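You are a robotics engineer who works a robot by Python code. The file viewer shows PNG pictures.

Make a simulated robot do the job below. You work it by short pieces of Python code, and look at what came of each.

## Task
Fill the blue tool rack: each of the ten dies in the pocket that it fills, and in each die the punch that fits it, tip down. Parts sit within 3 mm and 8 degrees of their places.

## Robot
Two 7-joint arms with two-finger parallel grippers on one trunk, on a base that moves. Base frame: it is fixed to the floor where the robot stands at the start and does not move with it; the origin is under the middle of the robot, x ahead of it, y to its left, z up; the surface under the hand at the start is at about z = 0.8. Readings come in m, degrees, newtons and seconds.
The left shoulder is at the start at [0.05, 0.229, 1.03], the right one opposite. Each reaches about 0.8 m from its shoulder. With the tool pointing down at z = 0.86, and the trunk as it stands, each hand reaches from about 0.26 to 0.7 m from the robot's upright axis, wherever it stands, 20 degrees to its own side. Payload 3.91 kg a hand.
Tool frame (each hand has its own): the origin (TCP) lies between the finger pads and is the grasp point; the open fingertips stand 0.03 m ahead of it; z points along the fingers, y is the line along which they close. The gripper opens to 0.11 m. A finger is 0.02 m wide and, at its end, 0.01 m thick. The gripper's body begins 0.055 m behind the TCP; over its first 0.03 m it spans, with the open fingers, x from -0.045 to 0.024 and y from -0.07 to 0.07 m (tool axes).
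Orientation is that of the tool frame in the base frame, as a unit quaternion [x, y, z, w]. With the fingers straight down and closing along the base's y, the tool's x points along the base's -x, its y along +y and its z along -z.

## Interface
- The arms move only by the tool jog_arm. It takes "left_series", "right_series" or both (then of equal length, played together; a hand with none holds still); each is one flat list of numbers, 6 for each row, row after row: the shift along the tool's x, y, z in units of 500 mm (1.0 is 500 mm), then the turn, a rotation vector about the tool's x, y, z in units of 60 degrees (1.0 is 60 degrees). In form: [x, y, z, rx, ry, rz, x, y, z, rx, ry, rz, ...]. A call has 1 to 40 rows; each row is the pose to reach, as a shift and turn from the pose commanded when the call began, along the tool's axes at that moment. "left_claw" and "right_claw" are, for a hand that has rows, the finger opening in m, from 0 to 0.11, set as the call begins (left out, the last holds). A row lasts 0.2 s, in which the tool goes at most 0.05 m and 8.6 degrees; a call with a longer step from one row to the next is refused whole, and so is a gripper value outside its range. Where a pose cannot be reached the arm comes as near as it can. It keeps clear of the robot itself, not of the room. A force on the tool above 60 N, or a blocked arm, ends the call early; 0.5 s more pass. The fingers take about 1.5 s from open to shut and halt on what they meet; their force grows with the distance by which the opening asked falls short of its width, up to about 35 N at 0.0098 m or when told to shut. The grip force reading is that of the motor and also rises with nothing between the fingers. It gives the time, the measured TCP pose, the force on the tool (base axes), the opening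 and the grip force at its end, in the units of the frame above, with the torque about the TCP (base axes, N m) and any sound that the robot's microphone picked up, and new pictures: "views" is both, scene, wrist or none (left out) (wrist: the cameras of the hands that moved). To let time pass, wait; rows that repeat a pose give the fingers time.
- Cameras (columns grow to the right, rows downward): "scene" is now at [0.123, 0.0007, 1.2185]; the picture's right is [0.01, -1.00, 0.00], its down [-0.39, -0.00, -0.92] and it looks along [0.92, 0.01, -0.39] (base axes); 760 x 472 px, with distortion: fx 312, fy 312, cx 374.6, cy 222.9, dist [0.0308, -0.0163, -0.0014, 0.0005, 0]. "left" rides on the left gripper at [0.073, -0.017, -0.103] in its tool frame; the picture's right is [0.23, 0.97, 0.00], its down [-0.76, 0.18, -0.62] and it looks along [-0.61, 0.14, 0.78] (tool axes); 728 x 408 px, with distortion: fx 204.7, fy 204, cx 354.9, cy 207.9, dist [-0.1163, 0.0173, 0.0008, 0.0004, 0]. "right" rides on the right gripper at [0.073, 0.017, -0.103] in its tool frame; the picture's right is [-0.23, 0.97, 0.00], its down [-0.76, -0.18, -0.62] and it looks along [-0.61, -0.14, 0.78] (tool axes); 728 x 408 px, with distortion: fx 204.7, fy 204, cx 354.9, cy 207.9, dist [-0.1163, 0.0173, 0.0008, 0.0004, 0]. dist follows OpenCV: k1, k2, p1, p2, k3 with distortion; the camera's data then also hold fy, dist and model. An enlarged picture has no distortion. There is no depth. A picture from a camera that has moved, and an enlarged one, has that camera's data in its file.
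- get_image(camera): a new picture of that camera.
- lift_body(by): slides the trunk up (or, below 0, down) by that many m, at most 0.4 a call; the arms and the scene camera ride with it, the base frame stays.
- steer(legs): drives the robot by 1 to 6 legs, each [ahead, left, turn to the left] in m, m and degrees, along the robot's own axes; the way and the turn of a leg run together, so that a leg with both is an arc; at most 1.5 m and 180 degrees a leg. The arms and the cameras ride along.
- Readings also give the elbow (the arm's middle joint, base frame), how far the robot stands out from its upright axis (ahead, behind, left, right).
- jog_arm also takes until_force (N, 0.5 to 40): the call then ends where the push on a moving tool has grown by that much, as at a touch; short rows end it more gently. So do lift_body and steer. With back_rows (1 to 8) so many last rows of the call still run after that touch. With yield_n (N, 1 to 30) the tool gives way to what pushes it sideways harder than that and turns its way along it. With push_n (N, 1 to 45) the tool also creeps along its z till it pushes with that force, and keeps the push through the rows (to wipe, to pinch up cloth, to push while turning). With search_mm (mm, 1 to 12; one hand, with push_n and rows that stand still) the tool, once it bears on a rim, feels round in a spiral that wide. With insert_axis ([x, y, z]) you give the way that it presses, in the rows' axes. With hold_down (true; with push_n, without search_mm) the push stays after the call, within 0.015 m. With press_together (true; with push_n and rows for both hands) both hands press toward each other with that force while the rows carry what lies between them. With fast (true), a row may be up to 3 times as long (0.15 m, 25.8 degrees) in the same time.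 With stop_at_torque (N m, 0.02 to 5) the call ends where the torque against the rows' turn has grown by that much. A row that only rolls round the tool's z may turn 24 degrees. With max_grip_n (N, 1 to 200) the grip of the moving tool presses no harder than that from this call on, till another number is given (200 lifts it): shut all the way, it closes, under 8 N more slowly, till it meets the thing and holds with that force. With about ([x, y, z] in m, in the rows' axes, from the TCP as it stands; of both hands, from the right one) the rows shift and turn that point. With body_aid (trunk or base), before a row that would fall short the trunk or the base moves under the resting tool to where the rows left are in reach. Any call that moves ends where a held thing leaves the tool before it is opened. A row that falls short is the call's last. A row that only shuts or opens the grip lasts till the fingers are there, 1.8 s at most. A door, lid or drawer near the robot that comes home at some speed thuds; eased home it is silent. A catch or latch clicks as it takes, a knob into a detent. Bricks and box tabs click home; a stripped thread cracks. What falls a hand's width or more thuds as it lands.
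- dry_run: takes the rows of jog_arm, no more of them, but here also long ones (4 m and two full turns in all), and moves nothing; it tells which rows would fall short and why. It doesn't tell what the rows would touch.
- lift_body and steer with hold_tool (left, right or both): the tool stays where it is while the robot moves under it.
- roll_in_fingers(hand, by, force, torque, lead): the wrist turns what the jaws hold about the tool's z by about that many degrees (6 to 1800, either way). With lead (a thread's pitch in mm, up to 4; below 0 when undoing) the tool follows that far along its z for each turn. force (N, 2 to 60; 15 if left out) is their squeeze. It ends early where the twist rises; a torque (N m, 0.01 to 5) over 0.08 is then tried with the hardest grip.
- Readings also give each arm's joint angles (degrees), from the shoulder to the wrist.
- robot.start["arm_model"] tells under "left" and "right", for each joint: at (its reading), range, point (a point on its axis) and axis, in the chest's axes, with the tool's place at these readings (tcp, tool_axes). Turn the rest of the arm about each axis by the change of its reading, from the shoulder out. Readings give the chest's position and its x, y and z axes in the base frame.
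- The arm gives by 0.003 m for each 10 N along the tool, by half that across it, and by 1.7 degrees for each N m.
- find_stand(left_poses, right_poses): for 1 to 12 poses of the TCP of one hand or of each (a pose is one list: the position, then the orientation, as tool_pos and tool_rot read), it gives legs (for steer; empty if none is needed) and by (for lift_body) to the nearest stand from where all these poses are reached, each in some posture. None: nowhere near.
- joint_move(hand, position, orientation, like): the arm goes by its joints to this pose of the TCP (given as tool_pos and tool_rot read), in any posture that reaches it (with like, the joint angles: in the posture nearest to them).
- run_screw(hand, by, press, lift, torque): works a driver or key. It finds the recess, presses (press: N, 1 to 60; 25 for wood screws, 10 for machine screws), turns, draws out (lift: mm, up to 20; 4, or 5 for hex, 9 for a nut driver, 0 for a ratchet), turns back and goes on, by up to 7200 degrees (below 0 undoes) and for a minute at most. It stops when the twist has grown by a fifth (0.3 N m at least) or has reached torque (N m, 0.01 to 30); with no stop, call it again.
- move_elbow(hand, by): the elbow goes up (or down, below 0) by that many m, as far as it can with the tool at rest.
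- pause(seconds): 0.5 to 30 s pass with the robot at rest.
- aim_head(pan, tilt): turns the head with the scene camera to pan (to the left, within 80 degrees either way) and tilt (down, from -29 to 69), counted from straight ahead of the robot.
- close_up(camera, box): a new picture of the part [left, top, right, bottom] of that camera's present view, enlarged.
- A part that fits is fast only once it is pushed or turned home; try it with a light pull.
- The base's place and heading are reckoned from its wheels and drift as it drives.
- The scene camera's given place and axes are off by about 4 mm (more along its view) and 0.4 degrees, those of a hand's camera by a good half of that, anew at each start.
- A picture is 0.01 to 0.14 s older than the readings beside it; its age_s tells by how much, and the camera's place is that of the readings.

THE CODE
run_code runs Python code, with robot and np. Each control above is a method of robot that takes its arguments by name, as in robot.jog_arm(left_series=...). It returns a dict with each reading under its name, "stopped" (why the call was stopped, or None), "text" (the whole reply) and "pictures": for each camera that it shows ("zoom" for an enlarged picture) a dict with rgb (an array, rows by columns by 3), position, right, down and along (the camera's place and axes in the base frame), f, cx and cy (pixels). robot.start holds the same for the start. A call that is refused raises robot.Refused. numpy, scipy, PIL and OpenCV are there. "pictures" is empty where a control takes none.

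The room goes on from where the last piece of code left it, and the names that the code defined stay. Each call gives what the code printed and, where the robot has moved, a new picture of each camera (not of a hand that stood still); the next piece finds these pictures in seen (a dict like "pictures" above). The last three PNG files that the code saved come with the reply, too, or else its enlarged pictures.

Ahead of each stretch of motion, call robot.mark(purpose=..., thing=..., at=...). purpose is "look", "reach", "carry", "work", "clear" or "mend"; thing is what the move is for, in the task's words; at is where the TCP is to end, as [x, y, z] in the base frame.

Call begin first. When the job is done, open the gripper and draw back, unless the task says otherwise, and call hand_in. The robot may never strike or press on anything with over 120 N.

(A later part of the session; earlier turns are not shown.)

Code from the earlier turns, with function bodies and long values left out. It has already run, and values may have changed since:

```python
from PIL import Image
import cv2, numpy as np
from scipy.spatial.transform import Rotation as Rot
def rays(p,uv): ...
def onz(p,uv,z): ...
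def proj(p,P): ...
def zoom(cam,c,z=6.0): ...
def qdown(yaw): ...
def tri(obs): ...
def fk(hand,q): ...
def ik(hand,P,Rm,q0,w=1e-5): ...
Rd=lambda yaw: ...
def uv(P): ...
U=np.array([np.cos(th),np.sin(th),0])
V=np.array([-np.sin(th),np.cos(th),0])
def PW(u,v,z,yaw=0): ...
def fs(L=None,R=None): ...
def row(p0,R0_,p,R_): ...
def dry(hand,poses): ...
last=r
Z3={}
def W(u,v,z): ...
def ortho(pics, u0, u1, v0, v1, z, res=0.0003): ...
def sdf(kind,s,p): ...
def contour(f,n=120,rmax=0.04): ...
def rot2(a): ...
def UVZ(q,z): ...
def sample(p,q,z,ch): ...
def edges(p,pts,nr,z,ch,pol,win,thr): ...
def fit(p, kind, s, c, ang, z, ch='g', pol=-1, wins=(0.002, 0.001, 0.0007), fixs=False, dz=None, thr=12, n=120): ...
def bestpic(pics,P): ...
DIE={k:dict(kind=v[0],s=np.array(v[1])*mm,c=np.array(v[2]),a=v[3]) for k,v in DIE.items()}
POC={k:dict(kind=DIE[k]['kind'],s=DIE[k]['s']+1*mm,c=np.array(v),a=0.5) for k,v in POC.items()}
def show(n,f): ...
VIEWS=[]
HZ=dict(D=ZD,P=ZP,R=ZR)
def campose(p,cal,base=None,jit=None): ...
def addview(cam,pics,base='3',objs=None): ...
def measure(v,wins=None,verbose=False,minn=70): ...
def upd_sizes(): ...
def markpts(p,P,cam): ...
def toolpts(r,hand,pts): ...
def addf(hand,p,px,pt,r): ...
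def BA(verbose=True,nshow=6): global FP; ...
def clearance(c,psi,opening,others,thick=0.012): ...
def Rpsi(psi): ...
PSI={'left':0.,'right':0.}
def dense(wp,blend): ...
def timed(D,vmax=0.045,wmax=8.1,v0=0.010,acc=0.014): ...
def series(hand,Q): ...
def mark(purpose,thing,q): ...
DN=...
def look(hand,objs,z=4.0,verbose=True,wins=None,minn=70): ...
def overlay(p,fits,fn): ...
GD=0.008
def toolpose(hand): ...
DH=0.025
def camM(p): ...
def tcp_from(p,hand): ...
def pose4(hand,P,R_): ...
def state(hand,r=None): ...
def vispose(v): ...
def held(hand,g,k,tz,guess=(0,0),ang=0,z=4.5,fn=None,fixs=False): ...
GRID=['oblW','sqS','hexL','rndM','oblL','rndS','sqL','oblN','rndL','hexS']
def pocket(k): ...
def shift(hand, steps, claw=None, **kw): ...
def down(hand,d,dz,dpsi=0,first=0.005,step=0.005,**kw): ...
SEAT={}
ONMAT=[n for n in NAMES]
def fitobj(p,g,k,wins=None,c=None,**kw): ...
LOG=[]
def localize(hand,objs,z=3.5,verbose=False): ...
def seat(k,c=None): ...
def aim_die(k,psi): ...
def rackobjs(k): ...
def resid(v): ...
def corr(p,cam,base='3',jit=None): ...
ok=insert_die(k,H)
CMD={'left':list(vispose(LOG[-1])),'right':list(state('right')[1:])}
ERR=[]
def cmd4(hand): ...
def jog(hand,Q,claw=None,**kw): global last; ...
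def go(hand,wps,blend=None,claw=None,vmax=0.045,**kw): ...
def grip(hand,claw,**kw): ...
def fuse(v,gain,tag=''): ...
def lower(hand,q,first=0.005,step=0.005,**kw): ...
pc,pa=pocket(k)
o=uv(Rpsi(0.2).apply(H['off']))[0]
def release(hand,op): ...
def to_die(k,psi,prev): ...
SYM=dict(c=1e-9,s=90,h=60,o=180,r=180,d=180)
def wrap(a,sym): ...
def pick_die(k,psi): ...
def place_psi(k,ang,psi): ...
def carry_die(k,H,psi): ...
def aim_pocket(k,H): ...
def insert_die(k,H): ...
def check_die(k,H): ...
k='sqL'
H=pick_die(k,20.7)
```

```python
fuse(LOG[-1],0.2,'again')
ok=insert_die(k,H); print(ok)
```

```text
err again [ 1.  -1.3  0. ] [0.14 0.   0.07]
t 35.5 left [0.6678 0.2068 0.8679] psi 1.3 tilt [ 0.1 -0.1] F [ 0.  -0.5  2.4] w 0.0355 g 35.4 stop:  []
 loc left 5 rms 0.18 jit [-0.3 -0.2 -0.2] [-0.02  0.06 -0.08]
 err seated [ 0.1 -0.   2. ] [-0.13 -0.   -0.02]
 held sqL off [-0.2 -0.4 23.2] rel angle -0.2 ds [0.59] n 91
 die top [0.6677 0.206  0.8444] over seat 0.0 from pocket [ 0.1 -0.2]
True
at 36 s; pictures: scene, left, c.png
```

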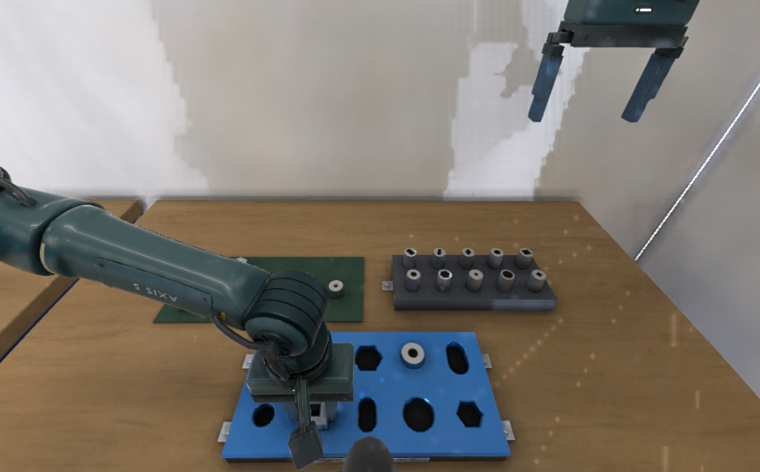

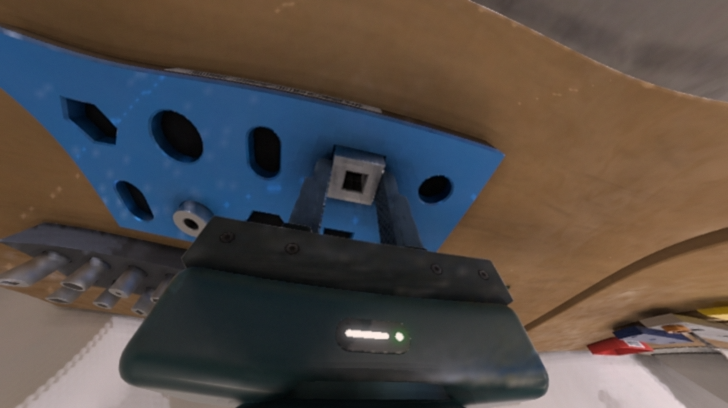

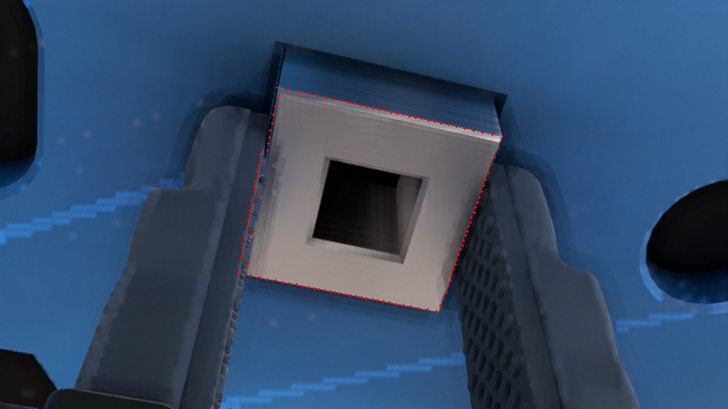

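```python
def aim_pocket(k,H):
    v=localize('left',rackobjs(k)); assert len(v['obs'])>=2
    H2=held('left','D',k,H['tz'],guess=H['off'][:2],ang=H['ang'],fn='c.png')
    assert np.linalg.norm(H['off']-H2['off'])<0.0015 and abs(H['ang']-H2['ang'])<3
    H['off']=(H['off']+H2['off'])/2; H['ang']=(H['ang']+H2['ang'])/2
    fuse(v,0.6,'over pocket'); assert np.linalg.norm(ERR[-1][2])<4.5
def do_die(k_,p1,p2,prev):
    global H,k
    k=k_; to_die(k,p1,prev); H=pick_die(k,p1); carry_die(k,H,p2); aim_pocket(k,H); return insert_die(k,H)
print(do_die('hexL',45.5,30.9,'sqL'))
```

```text
clear (0.021560936950175986, 'hexS') (0.053646735650392616, 'oblW')
t 36.3 left [0.6659 0.2082 0.8663] psi 1.2 tilt [ 0.  -0.1] F [ 0.8  0.6 -0.9] w 0.0554 g 0.0 stop:  []
t 39.2 left [0.9518 0.4844 0.8746] psi 45.5 tilt [-0.3 -0.2] F [-0.6 -0.3  0.8] w 0.0554 g 0.0 stop:  []
 loc left 4 rms 0.31 jit [ 0.6  0.1 -0.2] [-0.02 -0.06  0.  ]
 err over die [-0.3 -0.1  0.3] [-0.17  0.27  0.04]
 aim hexL da -0.3 n 101 moved [ 0.1 -0.1]
t 40.1 left [0.9518 0.4853 0.8493] psi 45.3 tilt [0. 0.] F [0.1 0.  0.8] w 0.0554 g 0.0 stop:  []
t 40.9 left [0.9519 0.4853 0.8492] psi 45.3 tilt [0. 0.] F [ 0.9 -1.   0. ] w 0.0395 g 34.8 stop:  []
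 loc left 3 rms 0.33 jit [ 1.1 -0.4  0.5] [-0.05 -0.07 -0.02]
 err gripped [0.2 0.3 0.1] [-0.01 -0.1   0.09]
 held hexL off [ 0.1  0.1 21.6] rel angle -30.2 ds [-0.55] n 97
t 43.9 left [0.7492 0.1388 0.8923] psi 31.1 tilt [0.3 0.3] F [-0.2 -0.1 -2.5] w 0.0395 g 35.0 stop:  []
 loc left 8 rms 0.31 jit [-0.1 -0.8 -1.1] [-0.02  0.11 -0.02]
 held hexL off [ 0.1  0.1 21.6] rel angle -30.2 ds [-0.51] n 99
 err over pocket [ 0.2  0.3 -1.5] [ 0.26 -0.24 -0.  ]
t 45.6 left [0.7488 0.138  0.8665] psi 31.0 tilt [ 0. -0.] F [-1.3  0.7  4.2] w 0.0395 g 35.1 stop:  []
 loc left 7 rms 0.3 jit [-0.1 -0.3 -0.4] [-0.01  0.11  0.1 ]
 err seated [-0.3  0.2  2. ] [-0.06  0.08 -0.01]
 held hexL off [ 0.1  0.1 21.6] rel angle -30.2 ds [-0.59] n 100
 die top [0.7483 0.1378 0.8444] over seat 0.0 from pocket [-0.3  0.2]
True
at 46 s; pictures: scene, left, a.png, b.png, c.png
```

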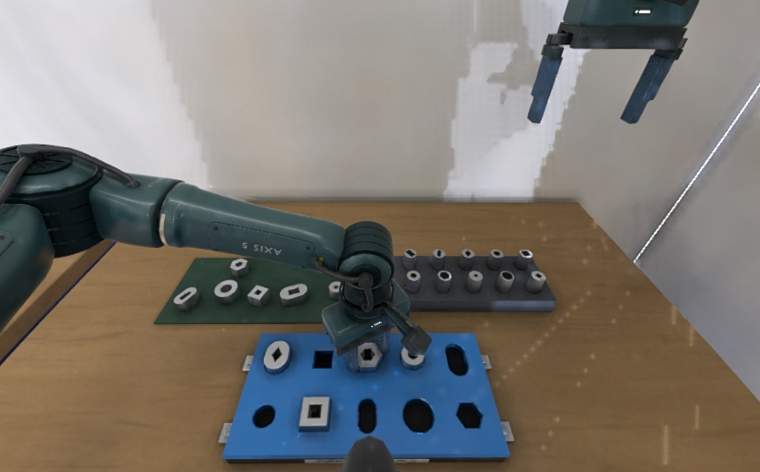

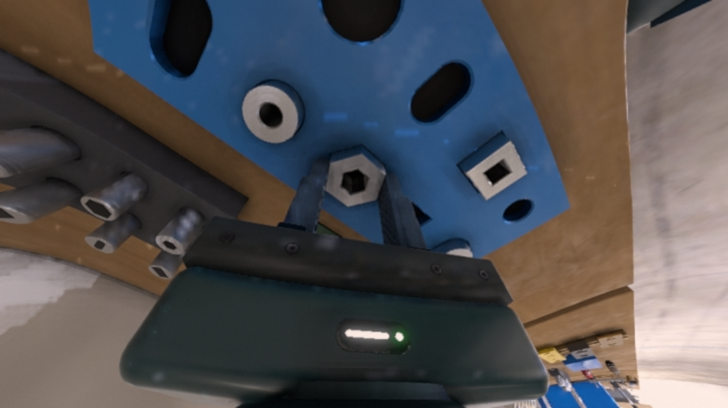

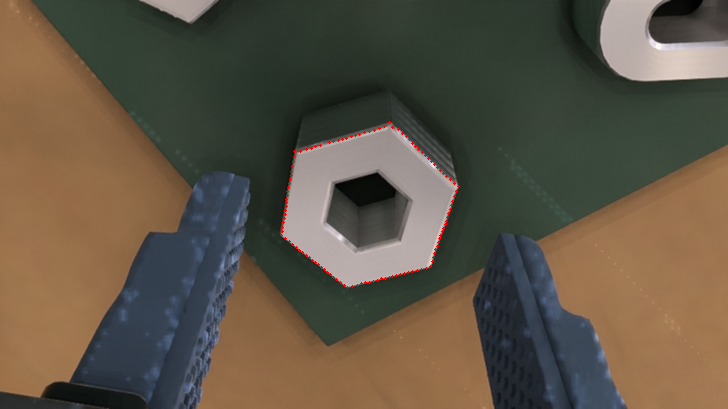

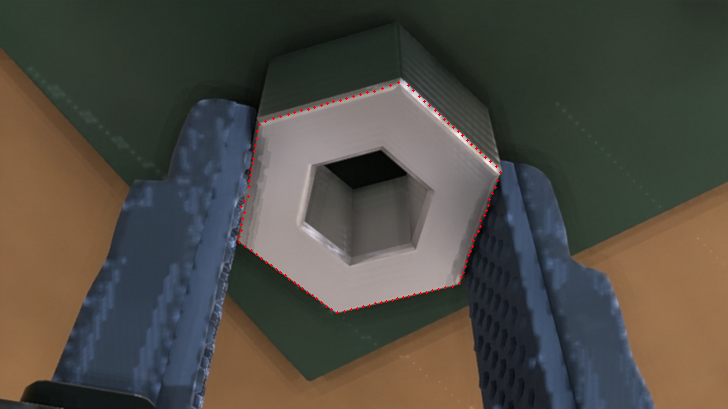

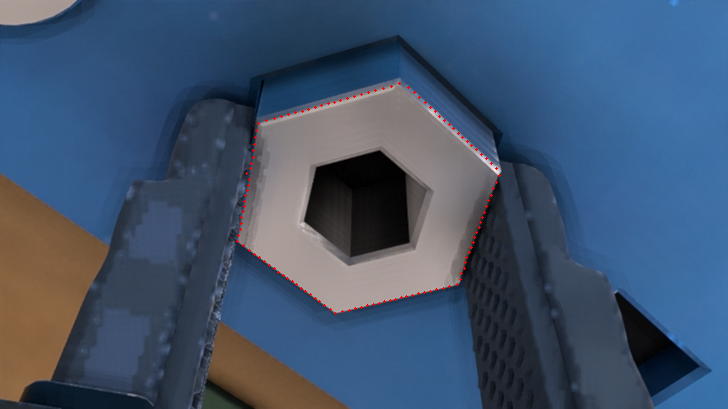

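```python
print(do_die('rndL',45,55,'hexL'))
```

```text
clear (0.01931292228558028, 'oblN') (0.014589341134896697, 'rndM')
t 46.3 left [0.7486 0.1377 0.8662] psi 31.0 tilt [0.1 0. ] F [-0.  -0.2 -0.2] w 0.0574 g 0.0 stop:  []
t 48.8 left [0.887  0.4154 0.8751] psi 44.9 tilt [ 0.1 -0.1] F [-0.2  0.1 -0.1] w 0.0574 g 0.1 stop:  []
 loc left 2 rms 0.15 jit [ 0.4 -0.1  0.1] [-0.02 -0.03  0.01]
 err over die [-1.7  1.1  1.1] [-0.12 -0.11 -0.1 ]
 aim rndL da 0 n 117 moved [ 0. -0.]
t 49.8 left [0.8877 0.4151 0.8479] psi 44.8 tilt [ 0. -0.] F [-0.6  0.1 -0.1] w 0.0574 g 0.1 stop:  []
t 50.5 left [0.8875 0.4148 0.8481] psi 44.8 tilt [ 0.1 -0. ] F [ 0.1  1.2 -0.1] w 0.0411 g 34.8 stop:  []
 loc left 1 rms 0.61 jit [ 1.5 -0.4  0.4] [-0.08 -0.1  -0.01]
 held rndL off [ 1.2 -0.1 19.9] rel angle -44.9 ds [0.17] n 90
t 52.3 left [0.8117 0.2977 0.9093] psi 48.9 tilt [-0.2  0.1] F [-0.2  0.7 -0.1] w 0.03 g 0.1 stop: stopped in row 7 (left hand): the held thing left the tool; the commanded p []
Traceback (most recent call last):
  File "code37", line 1, in <module>
    print(do_die('rndL',45,55,'hexL'))
          ~~~~~~^^^^^^^^^^^^^^^^^^^^^
  File "code36", line 10, in do_die
    k=k_; to_die(k,p1,prev); H=pick_die(k,p1); carry_die(k,H,p2); aim_pocket(k,H); return insert_die(k,H)
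                                               ~~~~~~~~~^^^^^^^^
  File "code34", line 36, in carry_die
    go('left',[[s[0],s[1],zc,s[3]],[pc[0]-o[0],pc[1]-o[1],zc,psi],[pc[0]-o[0],pc[1]-o[1],zh,psi]],blend=[(0.02,0.035),(0.03,0.016)])
    ~~^^^^^^^^^^^^^^^^^^^^^^^^^^^^^^^^^^^^^^^^^^^^^^^^^^^^^^^^^^^^^^^^^^^^^^^^^^^^^^^^^^^^^^^^^^^^^^^^^^^^^^^^^^^^^^^^^^^^^^^^^^^^^^
  File "code33", line 20, in go
    r=jog(hand,Q,claw,**kw); assert not r['stopped'],r['stopped']; return r
                                    ^^^^^^^^^^^^^^^^
AssertionError: stopped in row 7 (left hand): the held thing left the tool; the commanded pose is now the measured one
at 52 s; pictures: scene, left, a.png, b.png
```

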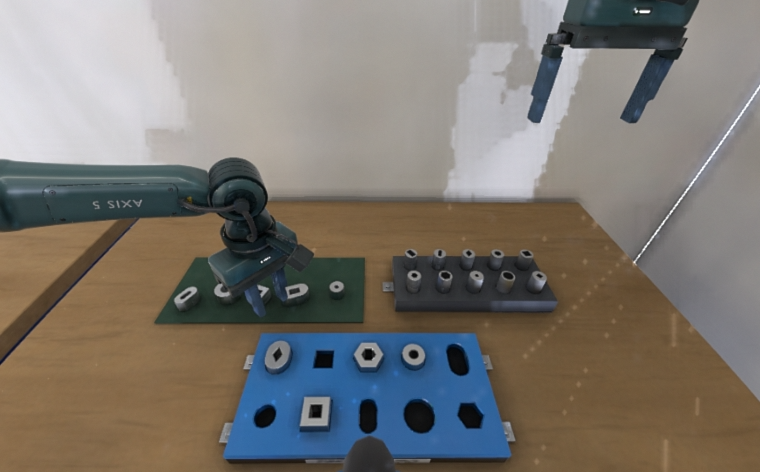

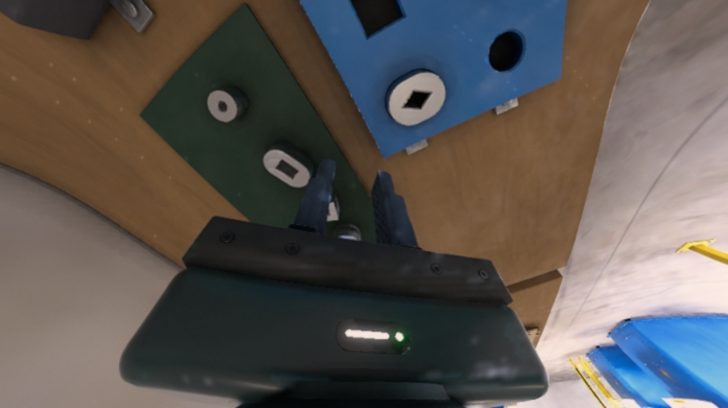

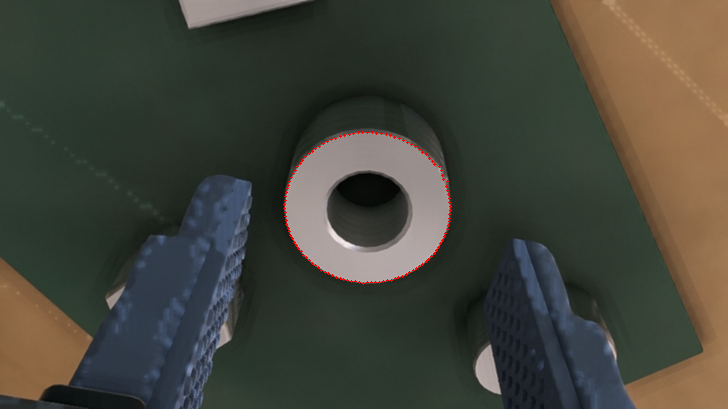

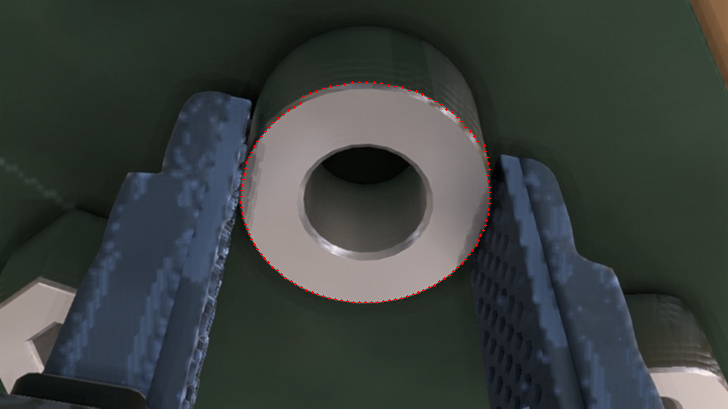

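```python
print(last['text'])
a=zoom('scene',(235,292),6); b=zoom('left',(345,225),5)
Image.fromarray(a['rgb']).save('a.png');Image.fromarray(b['rgb']).save('b.png');Image.fromarray(Z3['d1']['rgb']).save('c.png')
```

```text
t: 52.3
left_tool_pos: [0.8632, -0.0349, 0.9095]
left_tool_rot: [-0.229, 0.973, 0.003, -0.001]
left_force: [0.1, 0.7, -0.1]
left_torque: [-0.01, 0.0, 0.01]
left_width: 0.03
left_gripper_force: 0.1
left_joint angles: [98.2, 41.3, -106.6, 106.7, -87.1, 77.9, -67.2]
left_elbow: [0.8282, 0.255, 1.1645]
right_tool_pos: [0.7754, -0.4634, 1.1893]
right_tool_rot: [0.19, 0.982, -0.001, 0.0]
right_force: [0.4, 0.6, 0.8]
right_torque: [0.01, 0.0, 0.01]
right_width: 0.1101
right_gripper_force: 0.1
right_joint angles: [116.1, 37.3, -87.3, 67.8, -76.9, 114.7, -146.2]
right_elbow: [0.505, -0.5016, 1.2506]
left joints allow a turn about the tool's z of: [100.0, -240.0]
trunk travel left (down, up): [-0.354, 0.149]
robot x, y, heading: [0.396, -0.023, -22.3]
stands out: [0.565, 0.295, 0.487, 0.462]
chest position: [0.3961, -0.0223, 1.1336]
chest axes: [[0.9266, -0.376, -0.0001], [0.376, 0.9266, -0.0015], [0.0007, 0.0014, 1.0]]
head pan, tilt: [0.0, 37.9]
stopped in row 7 (left hand): the held thing left the tool; the commanded pose is now the measured one
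at 52 s; pictures: a.png, b.png, c.png
```

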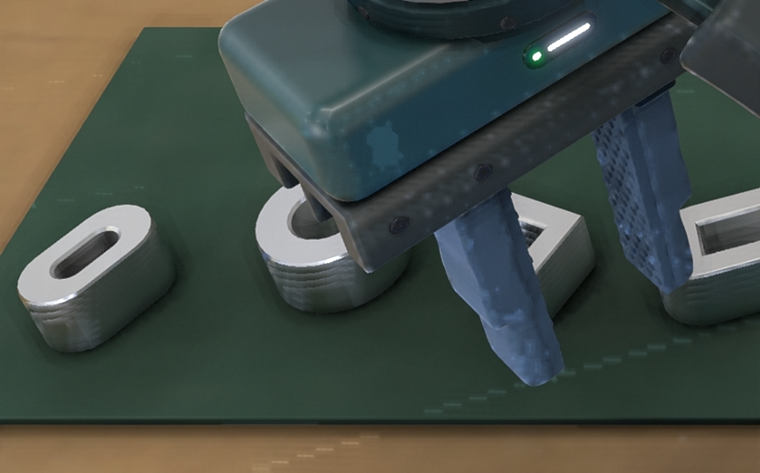

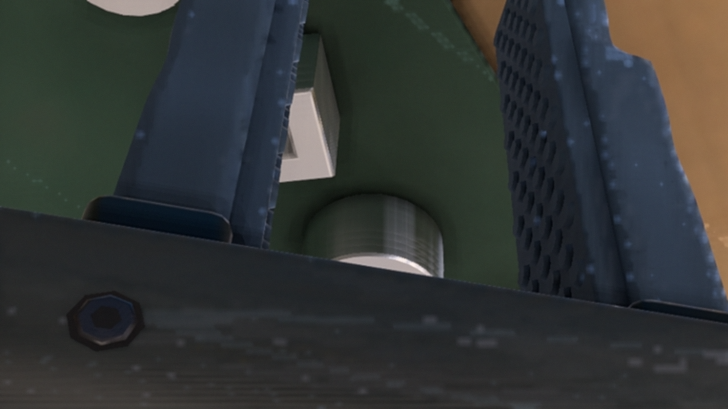

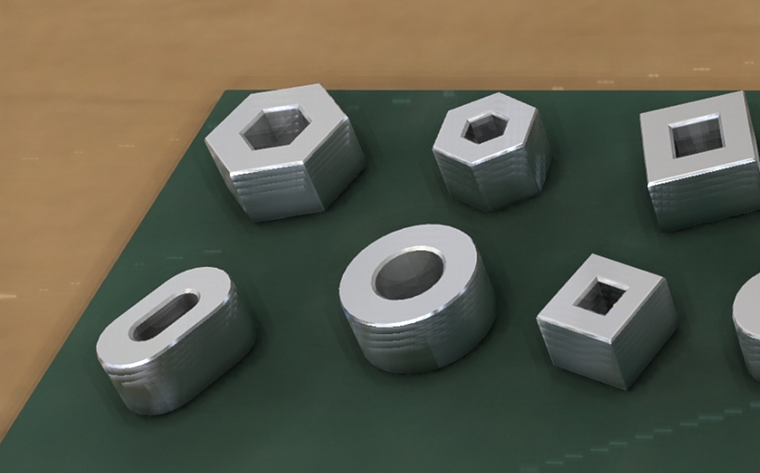

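```python
p=corr(a,'scene')
for n in ('oblN','rndL','sqS','oblL'):
    f=fitobj(p,'D',n,wins=(0.004,0.002,0.001),fixs=True); print(n,None if f is None else (((f['c']-DIE[n]['c'])*1e3).round(1),round(f['a']-DIE[n]['a'],1),f['n']))
print(H['off'], ERR[-3:])
Q=timed(dense([[0.8877,0.4151,0.848,45],[0.8877,0.4151,0.9113,45],[0.67,0.067,0.9113,55],[0.67,0.067,0.891,55]],[(0.02,0.035),(0.03,0.016)])); print(Q)
```

```text
oblN (array([0.7, 0.4]), np.float64(-0.0), 106)
rndL (array([-1.3,  0.7]), np.float64(0.3), 32)
sqS (array([0.5, 0.3]), np.float64(-0.0), 56)
oblL (array([-0.1,  1.1]), np.float64(0.2), 35)
[ 0.0012 -0.0001  0.0199] [('left', 'over pocket', array([ 0.205 ,  0.3226, -1.5486]), array([ 0.2613, -0.2445, -0.0015])), ('left', 'seated', array([-0.2624,  0.2464,  2.0229]), array([-0.0585,  0.0754, -0.0084])), ('left', 'over die', array([-1.677 ,  1.0915,  1.0878]), array([-0.1223, -0.111 , -0.0979]))]
[[ 0.8877  0.4151  0.8642 45.    ]
 [ 0.8876  0.415   0.8933 45.0023]
 [ 0.8703  0.3873  0.9113 45.7997]
 [ 0.8473  0.3505  0.9113 46.8562]
 [ 0.8243  0.3137  0.9113 47.9126]
 [ 0.8013  0.2769  0.9113 48.969 ]
 [ 0.7783  0.2402  0.9113 50.0254]
 [ 0.7553  0.2034  0.9113 51.0819]
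 [ 0.7323  0.1666  0.9113 52.1383]
 [ 0.7093  0.1298  0.9113 53.1947]
 [ 0.6876  0.0951  0.9113 54.1935]
 [ 0.6726  0.0711  0.9056 54.8808]
 [ 0.67    0.067   0.891  55.    ]]
at 52 s; pictures: none, as the robot has not moved
```

```python
ONMAT.append('rndL'); k='rndL'; c=DIE[k]['c']; s=cmd4('left'); psi=55
print(clearance(c,psi,0.057,{n:DIE[n] for n in ONMAT if n!=k}))
mark('mend',DN[k]+' die',[c[0],c[1],HZ['D']+0.03-GD])
go('left',[[c[0],c[1],0.905,psi],[c[0],c[1],HZ['D']+0.046,psi]],blend=[(0.04,0.02)],claw=0.057)
v=localize('left',[('D',n) for n in ONMAT if n!=k]+[('S','oblW'),('R','sqS'),('R','rndS')],verbose=True); fuse(v,0.6,'over die')
full=robot.get_image(camera='left')['pictures']['left']
p=corr(zoom('left',proj(corr(full,'left'),UVZ(c,HZ['D']))[0],4),'left','3',v['jit']); f=fitobj(p,'D',k,wins=(0.004,0.002,0.001)); overlay(p,[f],'a.png'); print((f['c']-c)*1e3,f['s'],f['n'])
```

```text
(0.013334675155339332, 'hexS')
t 53.9 left [0.8925 0.4136 0.8751] psi 54.8 tilt [-0.1  0.3] F [ 0.4 -0.   0.3] w 0.0574 g 0.0 stop:  []
D hexS [-0.7  1.3] -0.2 [1.9] 54 BAD
D oblN [0.5 0.2] -3.4 [-0.1 -0.8] 42 BAD
D sqS [-0.1  0.1] -0.2 [0.3] 108 
 loc left 1 rms 0.04 jit [ 0.1 -0.1  0. ] [-0.01 -0.01 -0.  ]
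 err over die [ 3.4 -0.7  0.9] [ 0.27  0.09 -0.22]
[-0.6238  0.8165] [0.041] 105
at 54 s; pictures: scene, left, a.png
```

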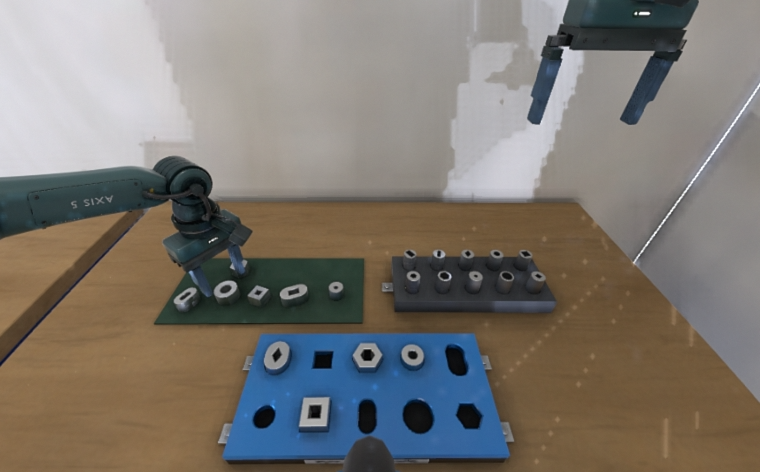

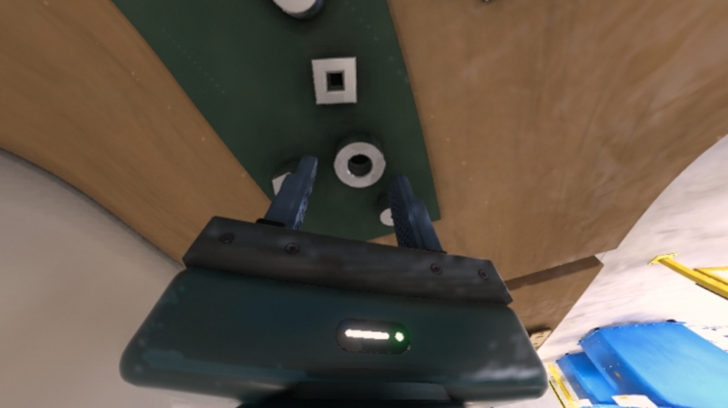

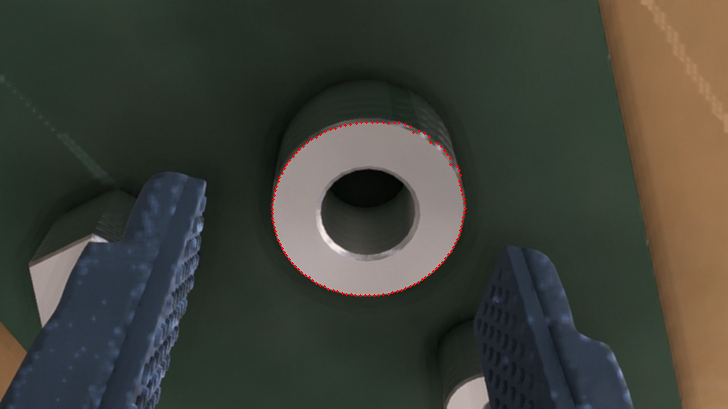

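```python
DIE[k]['c']=f['c']; c=f['c']; z0=cmd4('left')[2]; z1=HZ['D']+0.03-0.0105
jog('left',[[c[0],c[1],z0+(z1-z0)*t,psi] for t in (0.35,0.75,1)])
grip('left',0.0); ONMAT.remove(k)
v=localize('left',[('D',n) for n in ONMAT]); s=pose4('left',*vispose(v)); fuse(v,0.3,'gripped')
tz=s[2]-HZ['D']; H=held('left','D',k,tz,fn='a.png'); H['tz']=tz
s=cmd4('left'); mark('carry',DN[k]+' die',[*pocket(k)[0],HZ['S']+tz])
r=jog('left',[[s[0],s[1],s[2]+dz,s[3]] for dz in (0.002,0.005,0.010,0.016)])
H2=held('left','D',k,tz,guess=H['off'][:2],fn='b.png')
```

```text
t 54.9 left [0.8891 0.4136 0.8493] psi 54.7 tilt [-0.1 -0.1] F [0.8 0.2 0.5] w 0.0574 g 0.0 stop:  []
t 56.2 left [0.8888 0.414  0.8492] psi 54.7 tilt [-0.1 -0.1] F [-0.2  0.1 -0.4] w 0.0408 g 35.4 stop:  []
 loc left 1 rms 0.29 jit [ 0.7 -0.5  0.1] [-0.06 -0.04 -0.01]
 err gripped [ 1.1 -1.7  1.6] [-0.11  0.03 -0.31]
 held rndL off [-0.8  0.1 21.1] rel angle 0.0 ds [-0.1] n 112
t 57.4 left [0.8887 0.4131 0.8656] psi 54.8 tilt [-0.1 -0. ] F [ 0.5  0.6 -1.5] w 0.0408 g 34.7 stop:  []
 held rndL off [-0.7  0.1 21.1] rel angle -0.0 ds [-0.08] n 103
at 57 s; pictures: scene, left, a.png, b.png
```

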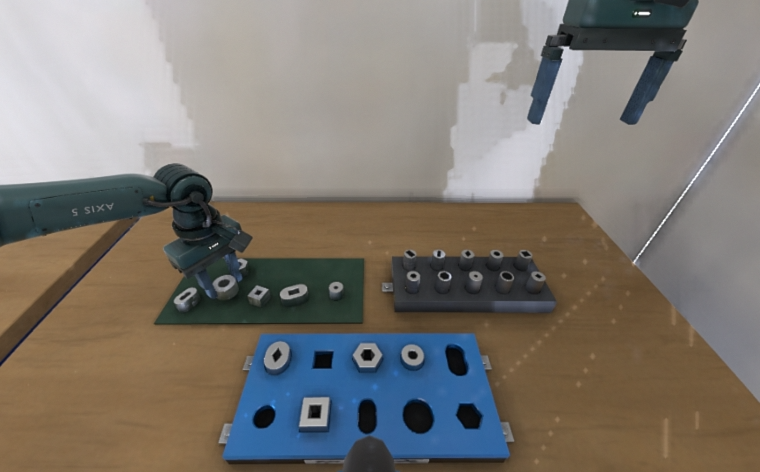

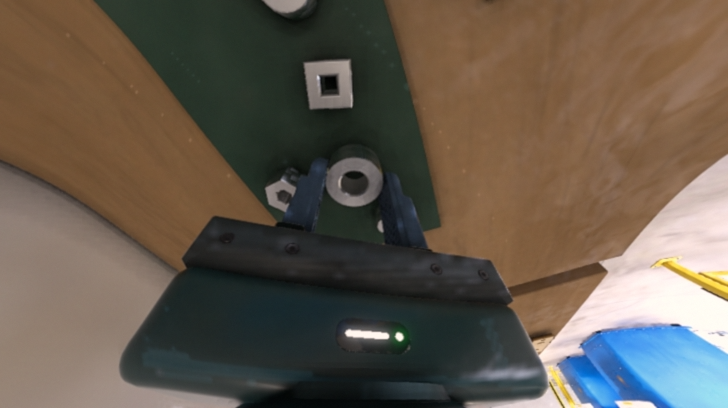

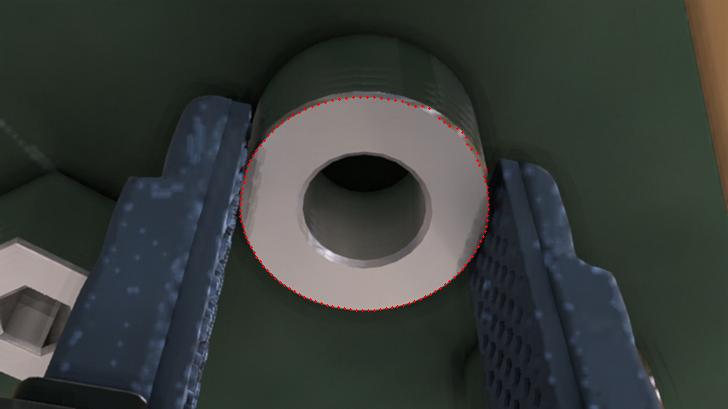

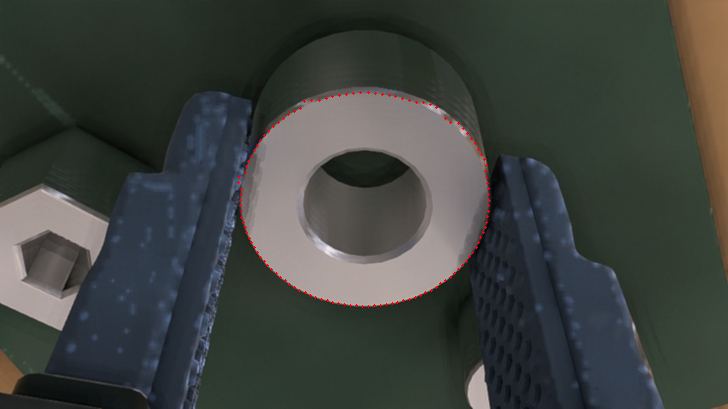

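```python
def timed(D,vmax=0.045,wmax=8.1,v0=0.004,acc=0.011):
    ds=np.linalg.norm(np.diff(D[:,:3],axis=0),axis=1); dw=abs(np.diff(D[:,3])); s=np.r_[0,np.cumsum(ds)]
    sm=(s[1:]+s[:-1])/2; vv=np.minimum(vmax,np.sqrt(v0**2+2*acc*np.minimum(sm,s[-1]-sm)))
    T=np.r_[0,np.cumsum(np.maximum(ds/vv,dw/wmax)+1e-9)]; N=max(1,int(np.ceil(T[-1])))
    return np.array([[np.interp(t,T,D[:,j]) for j in range(4)] for t in np.linspace(0,T[-1],N+1)[1:]])
carry_die(k,H,60); aim_pocket(k,H); print(insert_die(k,H))
```

```text
t 60.6 left [0.6679 0.0647 0.8931] psi 59.8 tilt [-0.  -0.2] F [-0.8  0.4 -3.3] w 0.0408 g 34.5 stop:  []
 loc left 7 rms 0.83 jit [-0.7 -0.7  0.2] [-0.07 -0.06  0.06]
 held rndL off [-0.7  0.1 21.1] rel angle -0.1 ds [-0.13] n 101
 err over pocket [-2.1 -1.7  1.2] [-0.29 -0.07 -0.12]
t 62.1 left [0.6695 0.0657 0.8658] psi 59.8 tilt [0.1 0.2] F [-0.2  0.7  5.3] w 0.0408 g 34.8 stop:  []
 loc left 6 rms 0.35 jit [ 0.  -0.3 -0. ] [-0.01  0.04  0.03]
 err seated [ 0.1 -0.2  2.3] [ 0.18 -0.11 -0.05]
 held rndL off [-0.8  0.1 21.1] rel angle -0.1 ds [-0.12] n 102
 die top [0.6699 0.0663 0.8447] over seat 0.3 from pocket [ 0.2 -0.1]
True
at 62 s; pictures: scene, left, c.png
```

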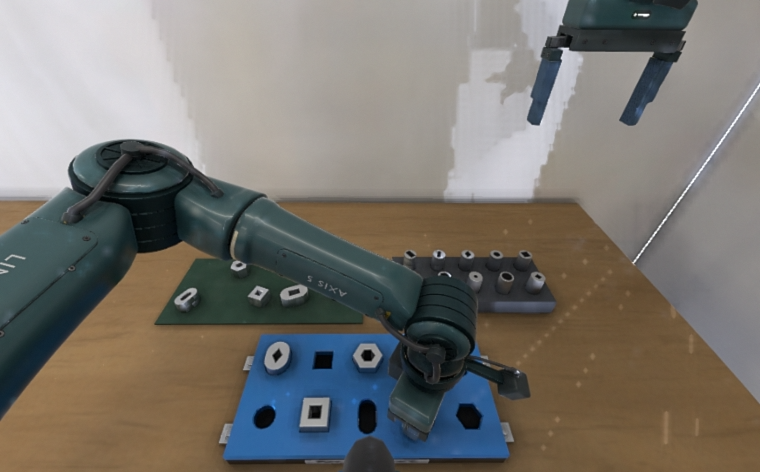

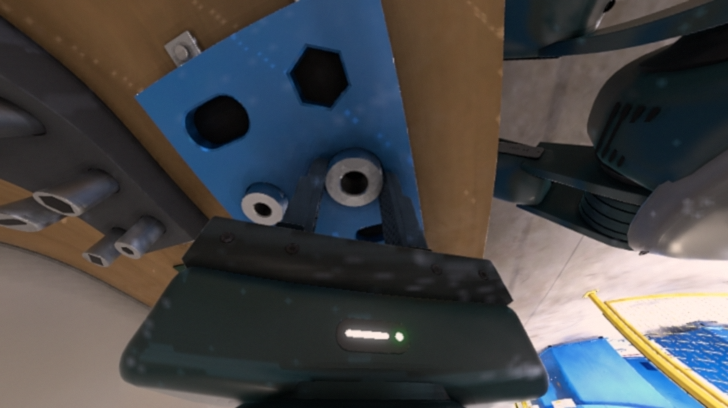

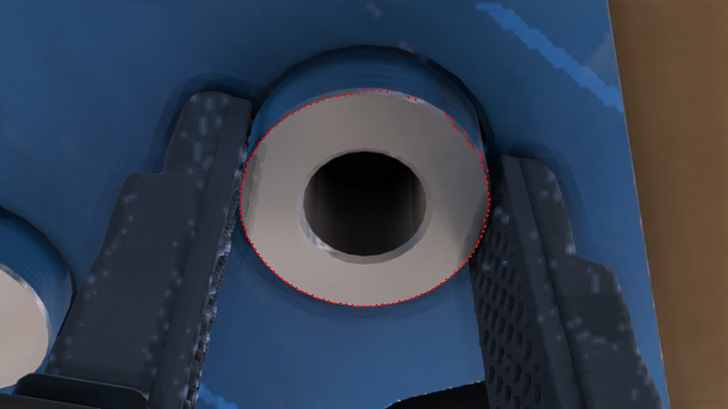

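```python
GD=0.009
def pick_die(k,psi):
    v=localize('left',[('D',n) for n in ONMAT]+[('S',n) for n in SEAT]+[('P',n) for n in ('hexS','oblL','hexL')]); fuse(v,0.6,'over die')
    p=corr(v['pics'][v['objs'].index(('D',k))],'left','3',v['jit']); f=fitobj(p,'D',k); overlay(p,[f],'a.png'); kind=DIE[k]['kind']
    a=(f['a']+DIE[k]['a'])/2; da=0 if kind=='c' else wrap(a+(30 if kind=='h' else 0)-psi,SYM[kind])
    print(' aim',k,'da',round(da,1),'n',f['n'],'moved',((f['c']-DIE[k]['c'])*1e3).round(1))
    assert f['n']>70 and np.linalg.norm(f['c']-DIE[k]['c'])<0.002 and abs(da)<3 and np.linalg.norm(ERR[-1][2])<4.8
    c=f['c']; z0=cmd4('left')[2]; z1=HZ['D']+0.03-GD-0.0005
    jog('left',[[c[0],c[1],z0+(z1-z0)*t,psi+da] for t in (0.35,0.75,1)])
    grip('left',0.0); ONMAT.remove(k)
    v=localize('left',[('D',n) for n in ONMAT]+[('S',n) for n in SEAT]+[('P',n) for n in ('hexS','oblL','hexL')])
    if v and len(v['obs'])>=2: fuse(v,0.3,'gripped'); s=pose4('left',*vispose(v))
    else: s=state('left')[0]
    tz=s[2]-HZ['D']; H=held('left','D',k,tz,ang=a-psi-da,fn='b.png'); H['tz']=tz
    assert abs(last['left_width']-DIE[k]['s'][0])<0.003
    return H
print(do_die('hexS',64.1,90.9,'rndL'))
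```

```text
clear (0.048676586320866556, 'oblN') (0.026275457474008376, 'rndM')
t 62.7 left [0.6693 0.066  0.8636] psi 59.8 tilt [0.  0.2] F [0.6 0.1 0.6] w 0.053 g 0.0 stop:  []
t 66.1 left [0.9554 0.4136 0.8732] psi 64.2 tilt [0.  0.1] F [-0.1  0.4 -0.4] w 0.053 g 0.1 stop:  []
 loc left 3 rms 0.44 jit [-0.5 -0.6  0.4] [ 0.01  0.07 -0.01]
 err over die [ 0.7  0.3 -0.7] [0.12 0.04 0.06]
 aim hexS da -0.2 n 103 moved [0.1 0. ]
t 67.1 left [0.9536 0.4133 0.8498] psi 63.8 tilt [0.1 0.1] F [-0.1 -0.4  0. ] w 0.053 g 0.0 stop:  []
t 67.9 left [0.9536 0.4132 0.8499] psi 63.8 tilt [0.1 0.2] F [-0.9  0.7  0. ] w 0.0305 g 35.4 stop:  []
 loc left 2 rms 0.32 jit [ 0.4 -0.9 -0.2] [-0.1  -0.   -0.05]
 err gripped [ 0.  -0.6  1. ] [ 0.06 -0.14 -0.19]
 held hexS off [-0.5  0.  21.5] rel angle -89.9 ds [0.41] n 93
t 71.7 left [ 0.6708 -0.0046  0.8941] psi 90.8 tilt [ 0.3 -0.2] F [-1.2  0.1 -2.1] w 0.0305 g 35.0 stop:  []
 loc left 3 rms 0.4 jit [ 0.3  0.2 -0.7] [-0.04  0.06  0.05]
 held hexS off [-0.4  0.  21.5] rel angle -89.9 ds [0.28] n 99
 err over pocket [ 0.2 -0.5  0.8] [-0.24 -0.23  0.04]
t 73.3 left [ 0.6707 -0.0035  0.865 ] psi 90.7 tilt [-0.   0.2] F [-0.1  0.5  2.5] w 0.0305 g 35.1 stop:  []
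 loc left 1 rms 0.11 jit [ 0.4 -0.1  0.1] [-0.02 -0.03 -0.02]
 err seated [0.4 0.4 1.2] [ 0.2   0.01 -0.1 ]
 held hexS off [-0.4 -0.  21.5] rel angle -89.8 ds [0.39] n 97
 die top [ 0.6712 -0.0031  0.8436] over seat -0.8 from pocket [0.4 0.5]
True
at 73 s; pictures: scene, left, a.png, b.png, c.png
```

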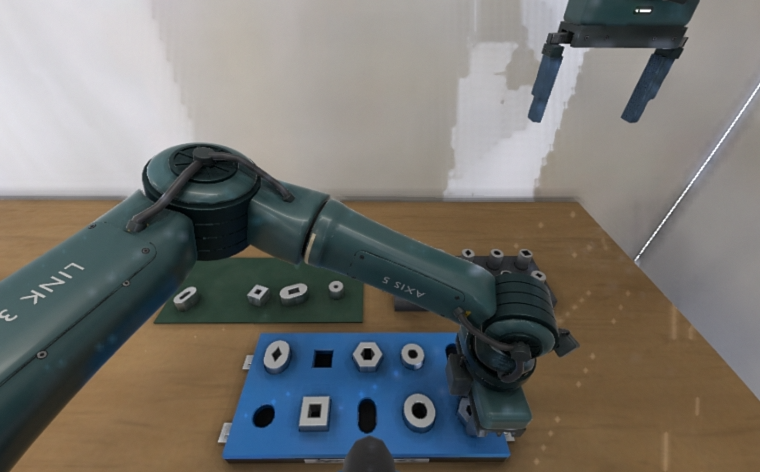

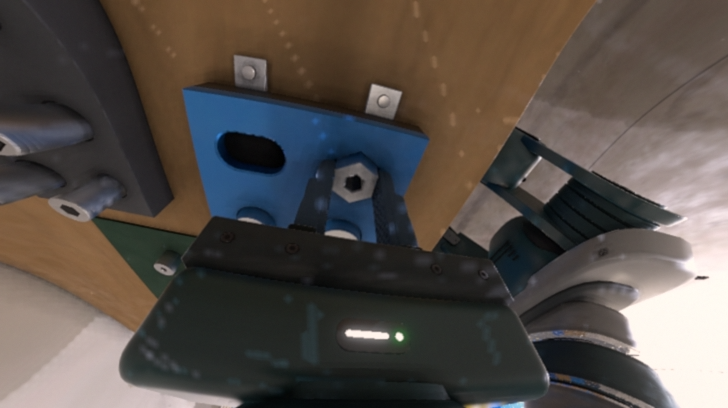

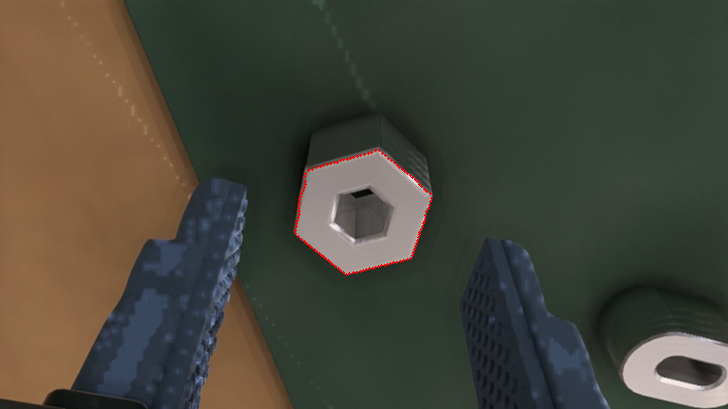

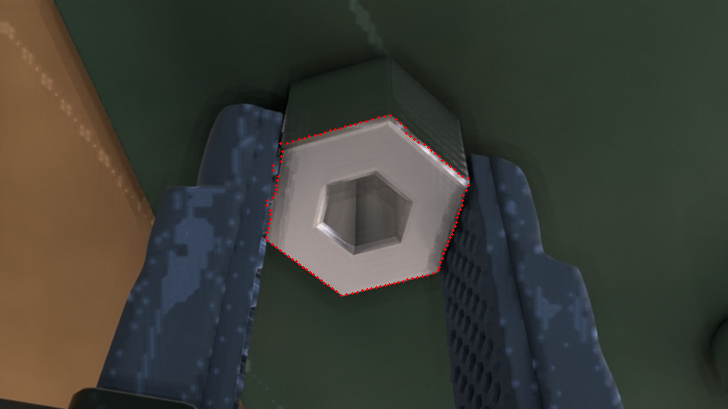

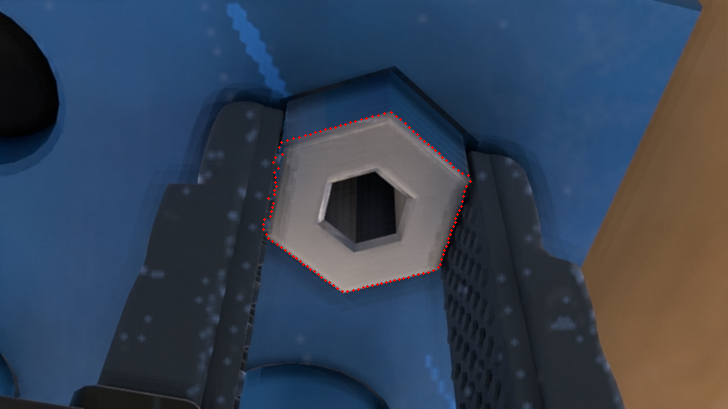

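```python
print(do_die('sqS',69.9,90.9,'hexS'))
```

```text
clear (0.028804045837736825, 'oblL') (0.04301685514902366, 'rndL')
t 74.0 left [ 0.6711 -0.0032  0.8633] psi 90.8 tilt [-0.   0.1] F [-0.4  0.2 -0.6] w 0.0437 g 0.0 stop:  []
t 77.5 left [0.8809 0.3506 0.8744] psi 69.9 tilt [-0.2  0.2] F [ 0.9 -1.1 -0.4] w 0.0437 g 0.0 stop:  []
 loc left 3 rms 0.21 jit [ 0.5 -0.1  0.2] [-0.02 -0.04 -0.03]
 err over die [0.9 0.2 0.4] [0.19 0.19 0.02]
 aim sqS da -0.1 n 116 moved [-0.1  0. ]
t 78.5 left [0.8792 0.3511 0.8497] psi 70.0 tilt [-0.1  0.3] F [ 0.7 -0.3 -0.2] w 0.0437 g 0.0 stop:  []
t 79.2 left [0.8795 0.3511 0.8498] psi 70.0 tilt [-0.   0.3] F [1.2 0.1 1.2] w 0.0271 g 35.2 stop:  []
 loc left 1 rms 0.17 jit [-0.3 -0.5 -0.1] [-0.03  0.03 -0.  ]
 held sqS off [ 0.  -0.3 21.6] rel angle -90.0 ds [0.87] n 94
t 81.6 left [0.7487 0.2079 0.8928] psi 90.7 tilt [0.  0.2] F [ 0.1 -0.6 -1. ] w 0.0271 g 34.9 stop:  []
 loc left 3 rms 0.35 jit [-0.9 -0.6 -0.1] [-0.03  0.09  0.07]
 held sqS off [-0.5  0.4 21.6] rel angle -89.8 ds [-0.29] n 105
 err over pocket [ 0.4 -0.3 -0. ] [ 0.18  0.06 -0.06]
t 83.1 left [0.747  0.2069 0.8655] psi 90.8 tilt [ 0.  -0.2] F [ 0.6  0.7 -0.1] w 0.0271 g 35.4 stop:  []
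 loc left 3 rms 0.35 jit [-0.1  0.4 -0.4] [ 0.02 -0.02  0.02]
 err seated [-0.7  0.1  1.2] [-0.13 -0.05  0.09]
 held sqS off [-0.5  0.3 21.6] rel angle -89.9 ds [-0.36] n 102
 die top [0.7467 0.2077 0.8436] over seat -0.8 from pocket [-0.9  0.3]
True
at 83 s; pictures: scene, left, a.png, b.png, c.png
```

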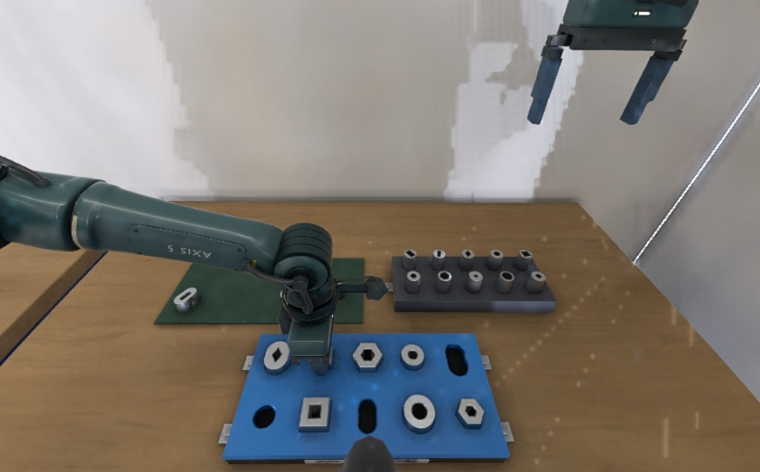

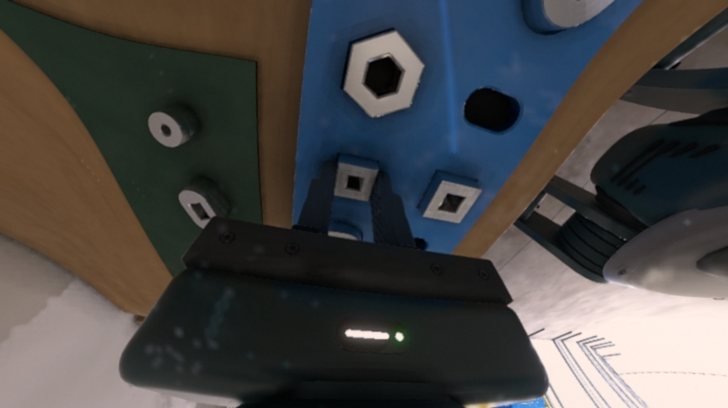

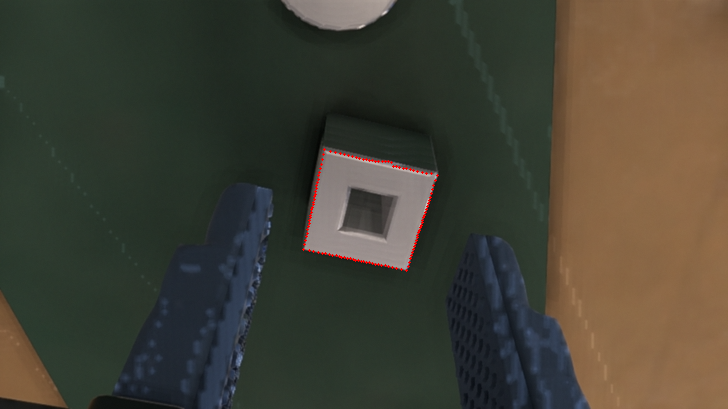

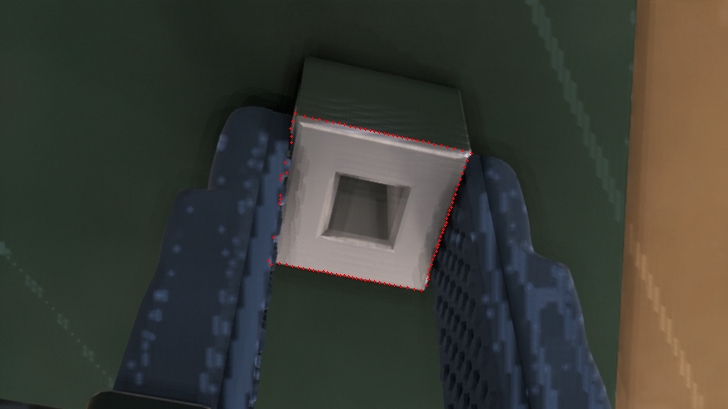

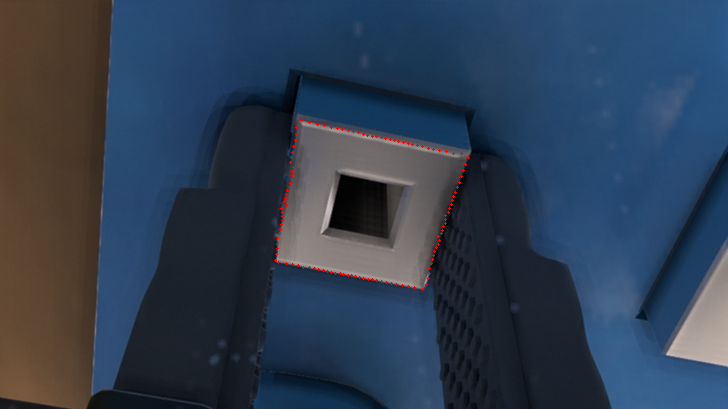

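```python
print(do_die('rndS',95,105,'sqS'))
```

```text
clear (0.048017519818121676, 'oblL') (0.028587008007214185, 'sqL')
t 83.7 left [0.7456 0.2077 0.8644] psi 90.7 tilt [ 0.  -0.2] F [ 0.4 -0.2  0.4] w 0.0434 g 0.0 stop:  []
t 85.7 left [0.8964 0.2037 0.8751] psi 94.8 tilt [ 0.1 -0.2] F [-0.4  1.  -0.4] w 0.0434 g 0.0 stop:  []
 loc left 4 rms 0.52 jit [-0.  -0.3  0.6] [0.05 0.1  0.04]
 err over die [0.6 0.1 1.6] [-0.21  0.05 -0.18]
 aim rndS da 0 n 120 moved [-0.1  0.1]
t 86.7 left [0.8937 0.2044 0.8486] psi 95.3 tilt [ 0.1 -0.1] F [ 0.3 -0.5  0.5] w 0.0434 g 0.1 stop:  []
t 87.5 left [0.8963 0.205  0.849 ] psi 95.3 tilt [0.  0.2] F [-0.1 -0.1  0.9] w 0.0272 g 35.0 stop:  []
 loc left 3 rms 0.42 jit [-0.2 -0.8 -0.1] [-0.06  0.01  0.13]
 err gripped [0.4 0.7 0.1] [ 0.11 -0.05  0.39]
 held rndS off [-0.   0.2 20.6] rel angle -94.9 ds [0.15] n 119
t 90.1 left [0.6647 0.2771 0.8887] psi 104.9 tilt [-0.1  0.1] F [-0.   0.1 -1. ] w 0.0266 g 34.8 stop:  []
 loc left 3 rms 0.77 jit [ 0.5 -0.6  0.4] [-0.06 -0.04  0.05]
 held rndS off [ 0.   0.2 20.6] rel angle -94.9 ds [0.12] n 115
 err over pocket [-1.4  0.3 -2.7] [ 0.09  0.04 -0.02]
t 91.7 left [0.6659 0.2766 0.8636] psi 105.2 tilt [0.1 0.2] F [-2.   0.2  2.5] w 0.0272 g 34.8 stop:  []
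 loc left 2 rms 0.28 jit [ 0.3 -0.3  0.3] [-0.02 -0.02  0.01]
 err seated [-0.4  0.   0.9] [ 0.19 -0.15  0.17]
 held rndS off [ 0.   0.2 20.6] rel angle -94.9 ds [0.16] n 119
 die top [0.6661 0.2763 0.8432] over seat -1.1 from pocket [-0.4  0.1]
True
at 92 s; pictures: scene, left, a.png, b.png, c.png
```

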